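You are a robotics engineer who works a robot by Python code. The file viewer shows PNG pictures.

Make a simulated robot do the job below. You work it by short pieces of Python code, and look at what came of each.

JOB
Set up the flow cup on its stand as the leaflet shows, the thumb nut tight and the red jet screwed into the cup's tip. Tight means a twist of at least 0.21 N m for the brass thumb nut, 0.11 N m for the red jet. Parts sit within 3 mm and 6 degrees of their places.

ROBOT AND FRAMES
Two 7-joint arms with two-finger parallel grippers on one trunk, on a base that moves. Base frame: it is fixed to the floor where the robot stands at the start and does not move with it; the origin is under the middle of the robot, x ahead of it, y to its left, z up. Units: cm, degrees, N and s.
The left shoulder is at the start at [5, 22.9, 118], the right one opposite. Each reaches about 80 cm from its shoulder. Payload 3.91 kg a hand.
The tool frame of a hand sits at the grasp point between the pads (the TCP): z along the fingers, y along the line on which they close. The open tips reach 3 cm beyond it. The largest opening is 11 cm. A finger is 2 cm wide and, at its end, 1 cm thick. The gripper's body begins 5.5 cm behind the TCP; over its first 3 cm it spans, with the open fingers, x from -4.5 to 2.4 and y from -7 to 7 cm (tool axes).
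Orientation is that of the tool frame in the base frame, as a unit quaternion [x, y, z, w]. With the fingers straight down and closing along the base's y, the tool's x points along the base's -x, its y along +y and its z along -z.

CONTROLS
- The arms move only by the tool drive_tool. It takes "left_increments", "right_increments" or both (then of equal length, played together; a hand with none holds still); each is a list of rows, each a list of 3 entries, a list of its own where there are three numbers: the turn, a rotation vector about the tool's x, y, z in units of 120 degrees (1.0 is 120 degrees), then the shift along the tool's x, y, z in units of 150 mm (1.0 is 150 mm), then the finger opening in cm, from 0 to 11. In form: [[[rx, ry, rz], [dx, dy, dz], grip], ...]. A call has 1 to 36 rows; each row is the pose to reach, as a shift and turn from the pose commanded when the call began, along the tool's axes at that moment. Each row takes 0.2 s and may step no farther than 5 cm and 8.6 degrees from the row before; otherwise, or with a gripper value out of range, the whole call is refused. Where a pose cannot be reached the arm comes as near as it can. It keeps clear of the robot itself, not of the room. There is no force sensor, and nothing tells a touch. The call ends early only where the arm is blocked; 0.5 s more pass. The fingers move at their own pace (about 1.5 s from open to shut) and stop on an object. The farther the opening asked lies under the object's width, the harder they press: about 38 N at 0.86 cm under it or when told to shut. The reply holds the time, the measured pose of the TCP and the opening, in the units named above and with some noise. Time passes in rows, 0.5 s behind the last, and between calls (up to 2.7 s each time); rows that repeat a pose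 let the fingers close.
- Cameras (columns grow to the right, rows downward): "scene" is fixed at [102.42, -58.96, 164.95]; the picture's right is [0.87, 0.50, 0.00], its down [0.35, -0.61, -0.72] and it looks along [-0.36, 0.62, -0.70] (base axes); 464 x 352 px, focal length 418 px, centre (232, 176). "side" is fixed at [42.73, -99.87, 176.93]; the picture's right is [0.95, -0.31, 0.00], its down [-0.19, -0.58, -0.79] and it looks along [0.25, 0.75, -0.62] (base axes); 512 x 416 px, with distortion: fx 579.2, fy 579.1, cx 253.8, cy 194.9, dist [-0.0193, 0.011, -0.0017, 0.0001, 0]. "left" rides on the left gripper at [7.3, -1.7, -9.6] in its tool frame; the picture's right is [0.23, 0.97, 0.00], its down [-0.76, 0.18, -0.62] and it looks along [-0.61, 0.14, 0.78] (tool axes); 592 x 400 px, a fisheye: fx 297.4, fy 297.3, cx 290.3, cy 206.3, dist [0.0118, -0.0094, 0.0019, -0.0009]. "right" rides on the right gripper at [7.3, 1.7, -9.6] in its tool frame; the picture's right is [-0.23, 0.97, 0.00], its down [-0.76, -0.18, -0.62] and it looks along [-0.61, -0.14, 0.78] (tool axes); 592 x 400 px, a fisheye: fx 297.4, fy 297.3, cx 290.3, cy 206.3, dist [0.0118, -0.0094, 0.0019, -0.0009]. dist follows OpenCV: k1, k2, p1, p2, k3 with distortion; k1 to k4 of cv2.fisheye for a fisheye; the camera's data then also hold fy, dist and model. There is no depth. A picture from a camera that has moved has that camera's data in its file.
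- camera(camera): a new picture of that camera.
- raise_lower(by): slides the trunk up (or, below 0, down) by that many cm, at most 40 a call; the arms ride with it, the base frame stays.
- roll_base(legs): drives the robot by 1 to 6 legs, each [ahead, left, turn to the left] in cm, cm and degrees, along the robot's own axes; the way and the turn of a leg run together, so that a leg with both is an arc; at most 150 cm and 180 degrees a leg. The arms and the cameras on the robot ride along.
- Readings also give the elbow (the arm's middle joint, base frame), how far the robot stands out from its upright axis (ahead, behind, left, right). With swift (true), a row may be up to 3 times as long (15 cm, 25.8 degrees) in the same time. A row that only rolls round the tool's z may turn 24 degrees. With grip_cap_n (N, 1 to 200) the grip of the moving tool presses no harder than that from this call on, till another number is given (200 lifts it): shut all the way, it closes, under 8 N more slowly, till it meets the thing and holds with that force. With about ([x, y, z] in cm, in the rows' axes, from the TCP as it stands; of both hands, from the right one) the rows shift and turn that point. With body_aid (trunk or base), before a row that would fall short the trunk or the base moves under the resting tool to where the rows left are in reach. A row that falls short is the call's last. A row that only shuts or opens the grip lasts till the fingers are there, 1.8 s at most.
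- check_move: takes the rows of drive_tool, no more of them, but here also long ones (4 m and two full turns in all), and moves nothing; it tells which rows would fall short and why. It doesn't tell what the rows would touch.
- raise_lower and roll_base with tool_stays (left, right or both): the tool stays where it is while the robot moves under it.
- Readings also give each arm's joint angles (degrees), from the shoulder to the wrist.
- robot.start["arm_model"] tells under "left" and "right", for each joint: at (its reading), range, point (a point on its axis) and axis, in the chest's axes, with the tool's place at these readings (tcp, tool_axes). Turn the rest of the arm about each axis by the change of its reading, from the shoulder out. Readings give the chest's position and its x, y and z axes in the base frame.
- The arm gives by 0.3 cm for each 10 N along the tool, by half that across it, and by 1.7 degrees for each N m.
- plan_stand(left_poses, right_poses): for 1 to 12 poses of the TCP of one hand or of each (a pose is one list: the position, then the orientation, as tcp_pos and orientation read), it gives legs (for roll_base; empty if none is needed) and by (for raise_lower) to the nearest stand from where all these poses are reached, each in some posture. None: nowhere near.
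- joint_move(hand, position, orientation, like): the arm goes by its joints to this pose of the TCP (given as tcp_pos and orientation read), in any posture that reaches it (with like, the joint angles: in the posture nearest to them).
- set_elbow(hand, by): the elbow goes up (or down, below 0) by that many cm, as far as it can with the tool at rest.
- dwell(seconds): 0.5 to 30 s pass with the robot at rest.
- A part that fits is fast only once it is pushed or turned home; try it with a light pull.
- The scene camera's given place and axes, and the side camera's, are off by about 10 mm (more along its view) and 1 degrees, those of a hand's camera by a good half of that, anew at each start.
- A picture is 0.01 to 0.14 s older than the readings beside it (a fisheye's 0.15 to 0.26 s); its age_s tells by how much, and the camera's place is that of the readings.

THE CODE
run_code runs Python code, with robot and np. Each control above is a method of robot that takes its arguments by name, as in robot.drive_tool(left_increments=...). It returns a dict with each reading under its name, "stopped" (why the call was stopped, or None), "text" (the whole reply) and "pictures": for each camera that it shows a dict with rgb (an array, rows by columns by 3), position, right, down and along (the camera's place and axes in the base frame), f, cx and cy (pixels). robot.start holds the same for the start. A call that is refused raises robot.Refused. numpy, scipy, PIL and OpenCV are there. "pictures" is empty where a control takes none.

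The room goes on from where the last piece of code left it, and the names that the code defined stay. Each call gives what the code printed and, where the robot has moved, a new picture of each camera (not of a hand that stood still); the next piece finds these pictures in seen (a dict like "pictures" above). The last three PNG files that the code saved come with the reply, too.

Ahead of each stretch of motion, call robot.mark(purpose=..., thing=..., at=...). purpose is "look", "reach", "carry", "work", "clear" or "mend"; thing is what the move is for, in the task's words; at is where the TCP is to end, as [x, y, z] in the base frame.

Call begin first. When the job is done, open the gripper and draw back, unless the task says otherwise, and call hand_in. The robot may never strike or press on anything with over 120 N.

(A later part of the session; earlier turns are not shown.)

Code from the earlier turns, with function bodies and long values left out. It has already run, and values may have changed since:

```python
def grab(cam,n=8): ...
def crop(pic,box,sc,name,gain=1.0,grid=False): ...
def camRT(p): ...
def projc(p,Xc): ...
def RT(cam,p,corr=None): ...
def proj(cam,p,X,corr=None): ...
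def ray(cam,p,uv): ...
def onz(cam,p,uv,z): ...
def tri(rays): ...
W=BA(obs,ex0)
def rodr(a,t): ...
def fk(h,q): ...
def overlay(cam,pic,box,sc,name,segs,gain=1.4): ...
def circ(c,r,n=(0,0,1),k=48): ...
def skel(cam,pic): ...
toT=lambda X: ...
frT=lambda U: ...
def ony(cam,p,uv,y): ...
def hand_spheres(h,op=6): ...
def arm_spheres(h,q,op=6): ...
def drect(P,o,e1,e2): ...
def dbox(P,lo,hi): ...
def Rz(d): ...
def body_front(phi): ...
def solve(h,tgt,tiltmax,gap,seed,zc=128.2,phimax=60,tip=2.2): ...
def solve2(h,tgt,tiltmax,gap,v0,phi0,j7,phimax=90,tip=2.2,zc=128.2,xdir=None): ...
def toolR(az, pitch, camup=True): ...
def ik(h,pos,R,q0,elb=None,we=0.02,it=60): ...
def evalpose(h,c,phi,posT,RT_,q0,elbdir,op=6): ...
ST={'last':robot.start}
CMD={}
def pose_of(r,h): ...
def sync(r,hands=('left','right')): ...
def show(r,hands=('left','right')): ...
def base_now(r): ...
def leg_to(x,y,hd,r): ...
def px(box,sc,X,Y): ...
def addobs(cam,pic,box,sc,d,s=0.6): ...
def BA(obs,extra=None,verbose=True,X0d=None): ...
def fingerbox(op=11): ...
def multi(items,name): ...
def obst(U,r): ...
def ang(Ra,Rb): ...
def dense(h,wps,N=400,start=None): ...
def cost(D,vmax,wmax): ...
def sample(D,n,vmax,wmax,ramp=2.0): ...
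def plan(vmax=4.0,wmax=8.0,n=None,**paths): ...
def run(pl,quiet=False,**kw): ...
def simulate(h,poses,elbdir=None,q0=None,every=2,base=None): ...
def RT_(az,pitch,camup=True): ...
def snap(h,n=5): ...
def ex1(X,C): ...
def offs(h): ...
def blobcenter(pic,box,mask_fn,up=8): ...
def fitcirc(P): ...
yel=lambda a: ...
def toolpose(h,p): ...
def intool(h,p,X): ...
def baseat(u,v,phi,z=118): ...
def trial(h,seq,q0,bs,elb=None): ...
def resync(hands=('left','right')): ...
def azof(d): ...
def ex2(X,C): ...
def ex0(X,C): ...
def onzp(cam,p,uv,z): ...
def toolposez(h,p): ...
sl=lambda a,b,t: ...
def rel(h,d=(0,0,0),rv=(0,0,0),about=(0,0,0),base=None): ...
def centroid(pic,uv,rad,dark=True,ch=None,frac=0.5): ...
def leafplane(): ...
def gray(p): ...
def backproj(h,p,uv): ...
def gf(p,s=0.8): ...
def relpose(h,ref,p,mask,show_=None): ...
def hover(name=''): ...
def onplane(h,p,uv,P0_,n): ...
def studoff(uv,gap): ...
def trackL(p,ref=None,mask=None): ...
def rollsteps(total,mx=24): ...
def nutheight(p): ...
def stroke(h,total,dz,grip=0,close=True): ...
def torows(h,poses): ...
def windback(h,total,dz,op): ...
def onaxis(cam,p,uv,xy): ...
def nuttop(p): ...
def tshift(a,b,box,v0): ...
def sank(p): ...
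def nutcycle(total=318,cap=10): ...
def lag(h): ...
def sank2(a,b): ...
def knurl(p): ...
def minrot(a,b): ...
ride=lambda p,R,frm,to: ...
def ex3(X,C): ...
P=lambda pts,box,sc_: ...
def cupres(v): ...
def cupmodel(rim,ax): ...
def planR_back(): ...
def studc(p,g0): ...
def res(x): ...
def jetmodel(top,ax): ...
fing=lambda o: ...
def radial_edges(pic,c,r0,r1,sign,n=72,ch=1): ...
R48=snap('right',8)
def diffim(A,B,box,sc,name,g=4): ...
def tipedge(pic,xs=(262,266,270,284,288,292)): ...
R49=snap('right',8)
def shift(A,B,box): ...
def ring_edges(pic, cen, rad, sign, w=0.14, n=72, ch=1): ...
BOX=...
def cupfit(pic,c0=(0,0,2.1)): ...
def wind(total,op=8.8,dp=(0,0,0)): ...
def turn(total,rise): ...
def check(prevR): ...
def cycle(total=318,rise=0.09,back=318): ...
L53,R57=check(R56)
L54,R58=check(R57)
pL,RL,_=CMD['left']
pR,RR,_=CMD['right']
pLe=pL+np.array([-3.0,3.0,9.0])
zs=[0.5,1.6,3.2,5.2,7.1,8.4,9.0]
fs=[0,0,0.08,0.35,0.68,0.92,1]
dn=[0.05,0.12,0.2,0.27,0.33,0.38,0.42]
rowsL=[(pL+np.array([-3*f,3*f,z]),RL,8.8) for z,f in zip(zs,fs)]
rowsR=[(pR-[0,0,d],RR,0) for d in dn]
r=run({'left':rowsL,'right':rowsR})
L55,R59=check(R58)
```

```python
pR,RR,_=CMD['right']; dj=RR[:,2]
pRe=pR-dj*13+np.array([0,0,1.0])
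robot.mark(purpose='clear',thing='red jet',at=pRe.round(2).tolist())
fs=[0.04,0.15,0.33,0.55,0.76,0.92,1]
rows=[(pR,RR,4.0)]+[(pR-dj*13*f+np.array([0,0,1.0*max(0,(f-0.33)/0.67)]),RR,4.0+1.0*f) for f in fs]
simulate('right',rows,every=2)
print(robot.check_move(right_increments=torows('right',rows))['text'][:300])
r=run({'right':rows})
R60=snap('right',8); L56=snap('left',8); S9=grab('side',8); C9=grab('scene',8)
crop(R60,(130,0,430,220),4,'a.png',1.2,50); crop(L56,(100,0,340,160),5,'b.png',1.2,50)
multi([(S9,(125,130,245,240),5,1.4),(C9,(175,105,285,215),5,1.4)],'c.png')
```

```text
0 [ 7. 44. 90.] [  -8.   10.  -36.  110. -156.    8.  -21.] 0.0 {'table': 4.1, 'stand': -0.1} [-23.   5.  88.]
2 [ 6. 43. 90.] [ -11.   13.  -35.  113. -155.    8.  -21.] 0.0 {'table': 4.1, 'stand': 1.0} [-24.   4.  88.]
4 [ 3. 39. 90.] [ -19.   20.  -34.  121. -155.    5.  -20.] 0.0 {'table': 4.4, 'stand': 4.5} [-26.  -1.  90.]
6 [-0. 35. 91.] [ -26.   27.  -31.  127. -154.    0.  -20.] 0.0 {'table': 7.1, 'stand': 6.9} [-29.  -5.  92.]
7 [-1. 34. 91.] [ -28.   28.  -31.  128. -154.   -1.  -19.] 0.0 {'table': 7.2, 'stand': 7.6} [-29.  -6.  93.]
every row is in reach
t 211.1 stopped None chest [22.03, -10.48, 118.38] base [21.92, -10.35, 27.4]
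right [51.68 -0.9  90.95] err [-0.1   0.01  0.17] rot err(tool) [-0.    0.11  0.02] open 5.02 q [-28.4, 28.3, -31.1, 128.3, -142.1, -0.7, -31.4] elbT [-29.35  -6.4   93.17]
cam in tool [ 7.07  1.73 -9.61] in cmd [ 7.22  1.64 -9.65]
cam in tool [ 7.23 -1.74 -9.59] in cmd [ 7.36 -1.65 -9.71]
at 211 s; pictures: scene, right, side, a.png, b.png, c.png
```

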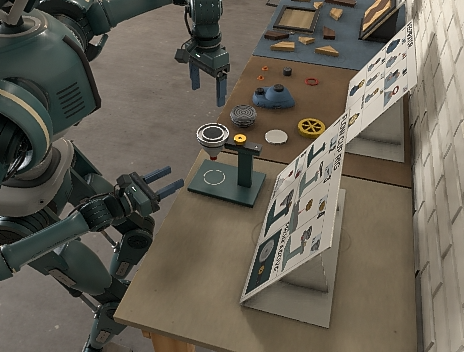

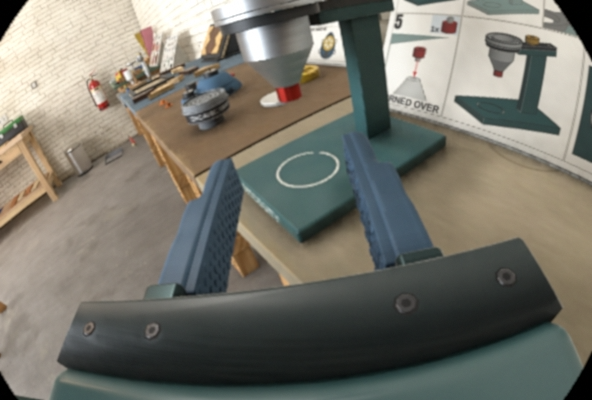

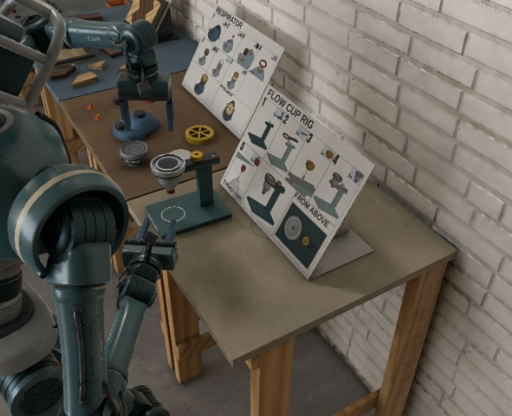

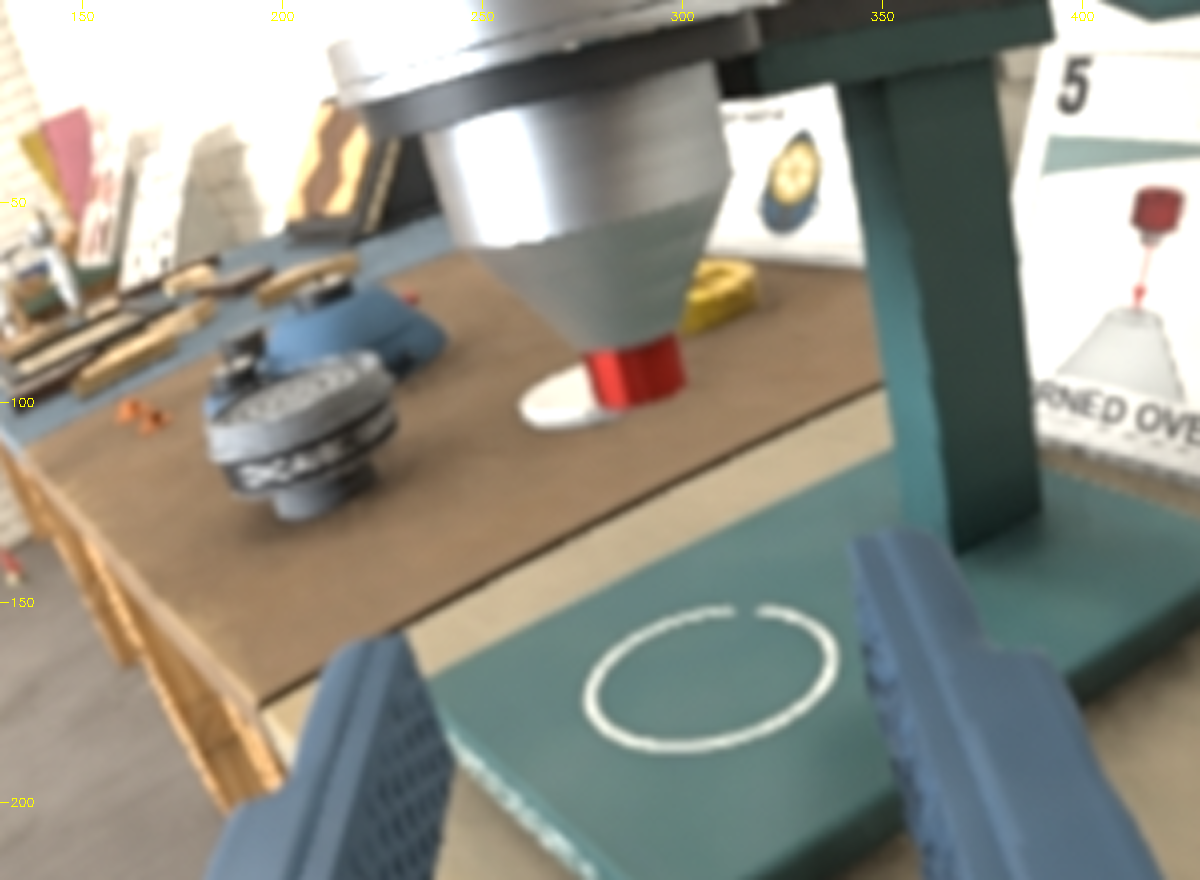

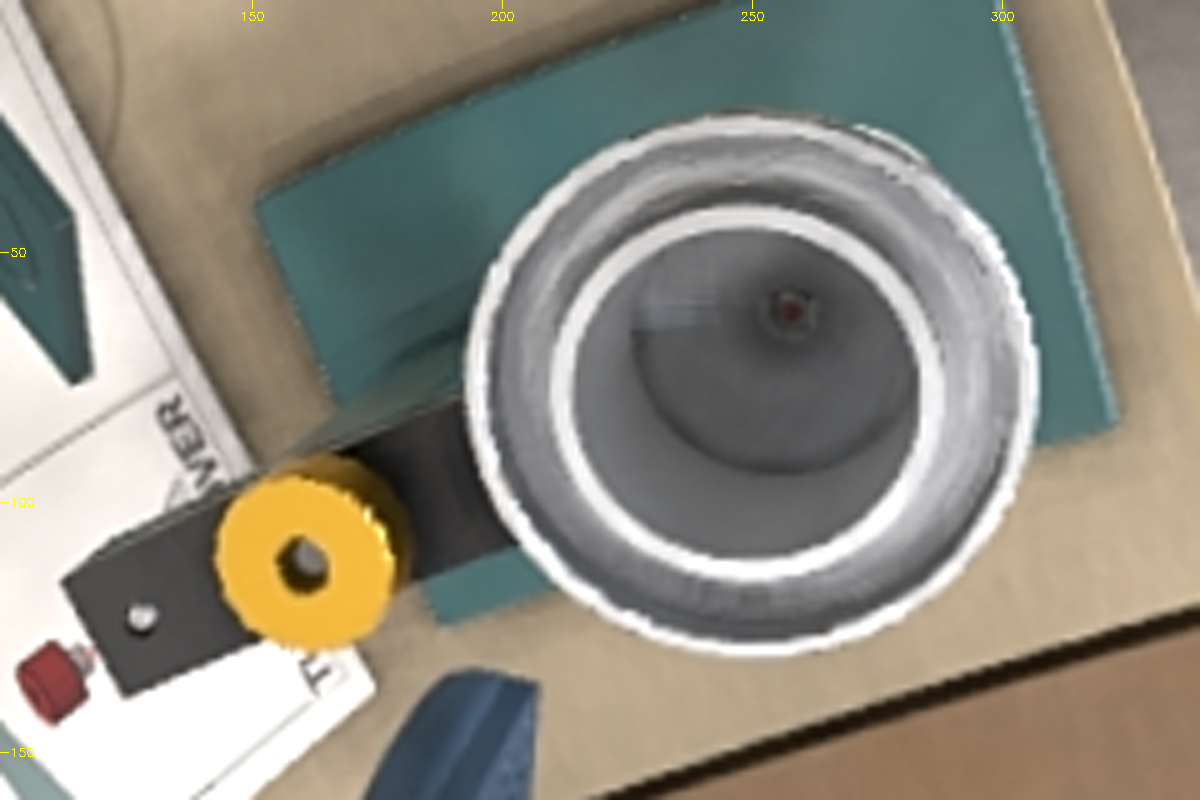

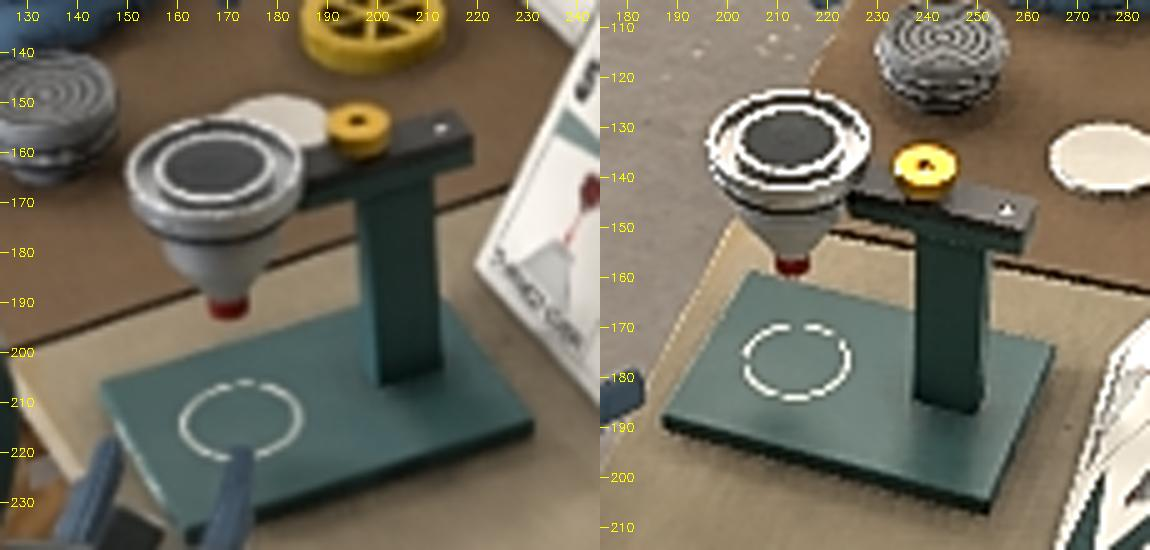

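```python
s0=robot.start['pictures']
multi([(s0['side'],(90,60,460,380),2,1.3),(S9,(90,60,460,380),2,1.3)],'a.png')
for nm,box in dict(leaf=(260,140,340,230),standbase=(195,205,235,228),resp=(118,138,150,168),wheel=(183,122,217,145)).items():
    try: print(nm,shift({'rgb':np.asarray(s0['side']['rgb'],float)},S9,box))
    except Exception as e: print(nm,e)
# cup centre against the painted circle and the stud
E=radial_edges(L56,(249,78),33,39,+1)[:,:2]
print(fitcirc(np.array([onz('left',L56,u,99.0) for u in E])[:,:2]), 'stud',onz('left',L56,(160.3,111.3),98.58),'pin',onz('left',L56,(127.7,122.7),97.4), W['circ'],W['stud'],W['pin'])
```

```text
leaf (array([-0.01, -0.03], dtype=float32), 0.994)
standbase (array([ 0.27, -0.04], dtype=float32), 0.993)
resp (array([-0.01, -0.03], dtype=float32), 0.995)
wheel (array([-0.01,  0.03], dtype=float32), 0.995)
(array([57.47, 12.98]), np.float64(2.497927806597002)) stud [64.99 14.37 98.58] pin [69.12 15.09 97.4 ] [57.28 12.92 83.15] [64.43 14.26 98.58] [68.78 14.98 97.4 ]
at 211 s; pictures: a.png
```

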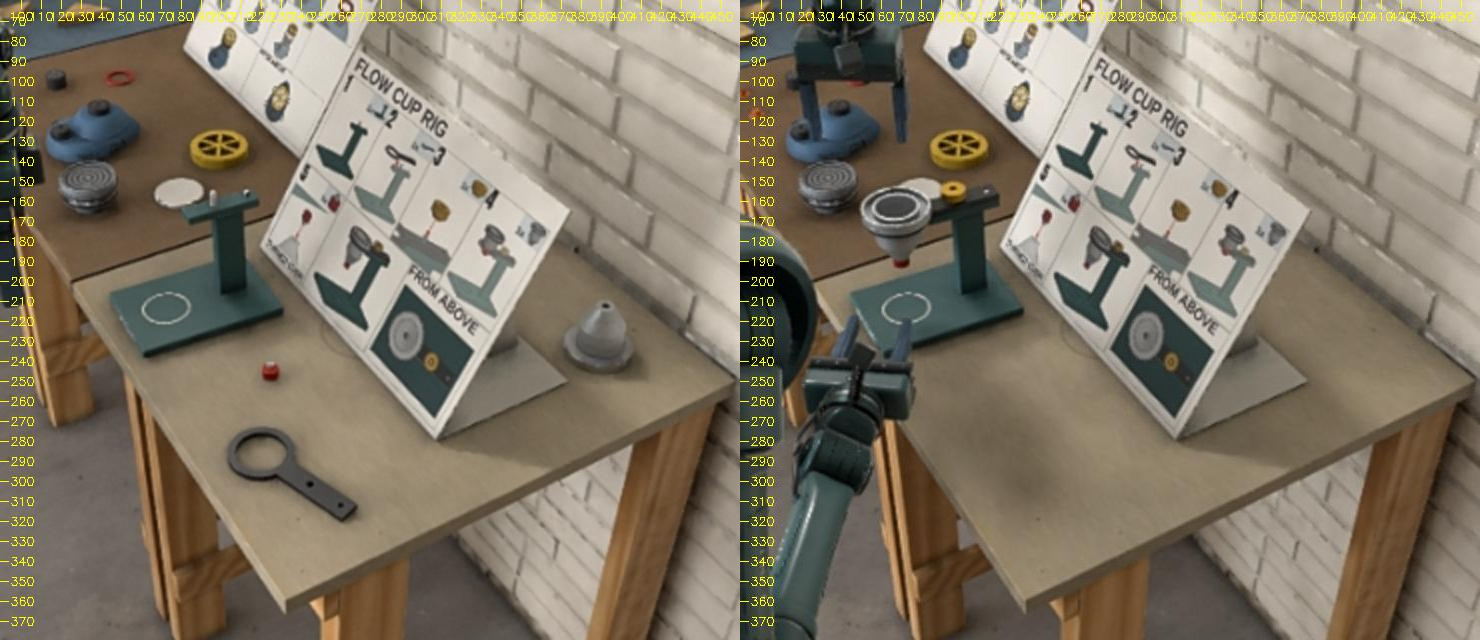

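Request:
hand_in()

```text
Handed in.
```

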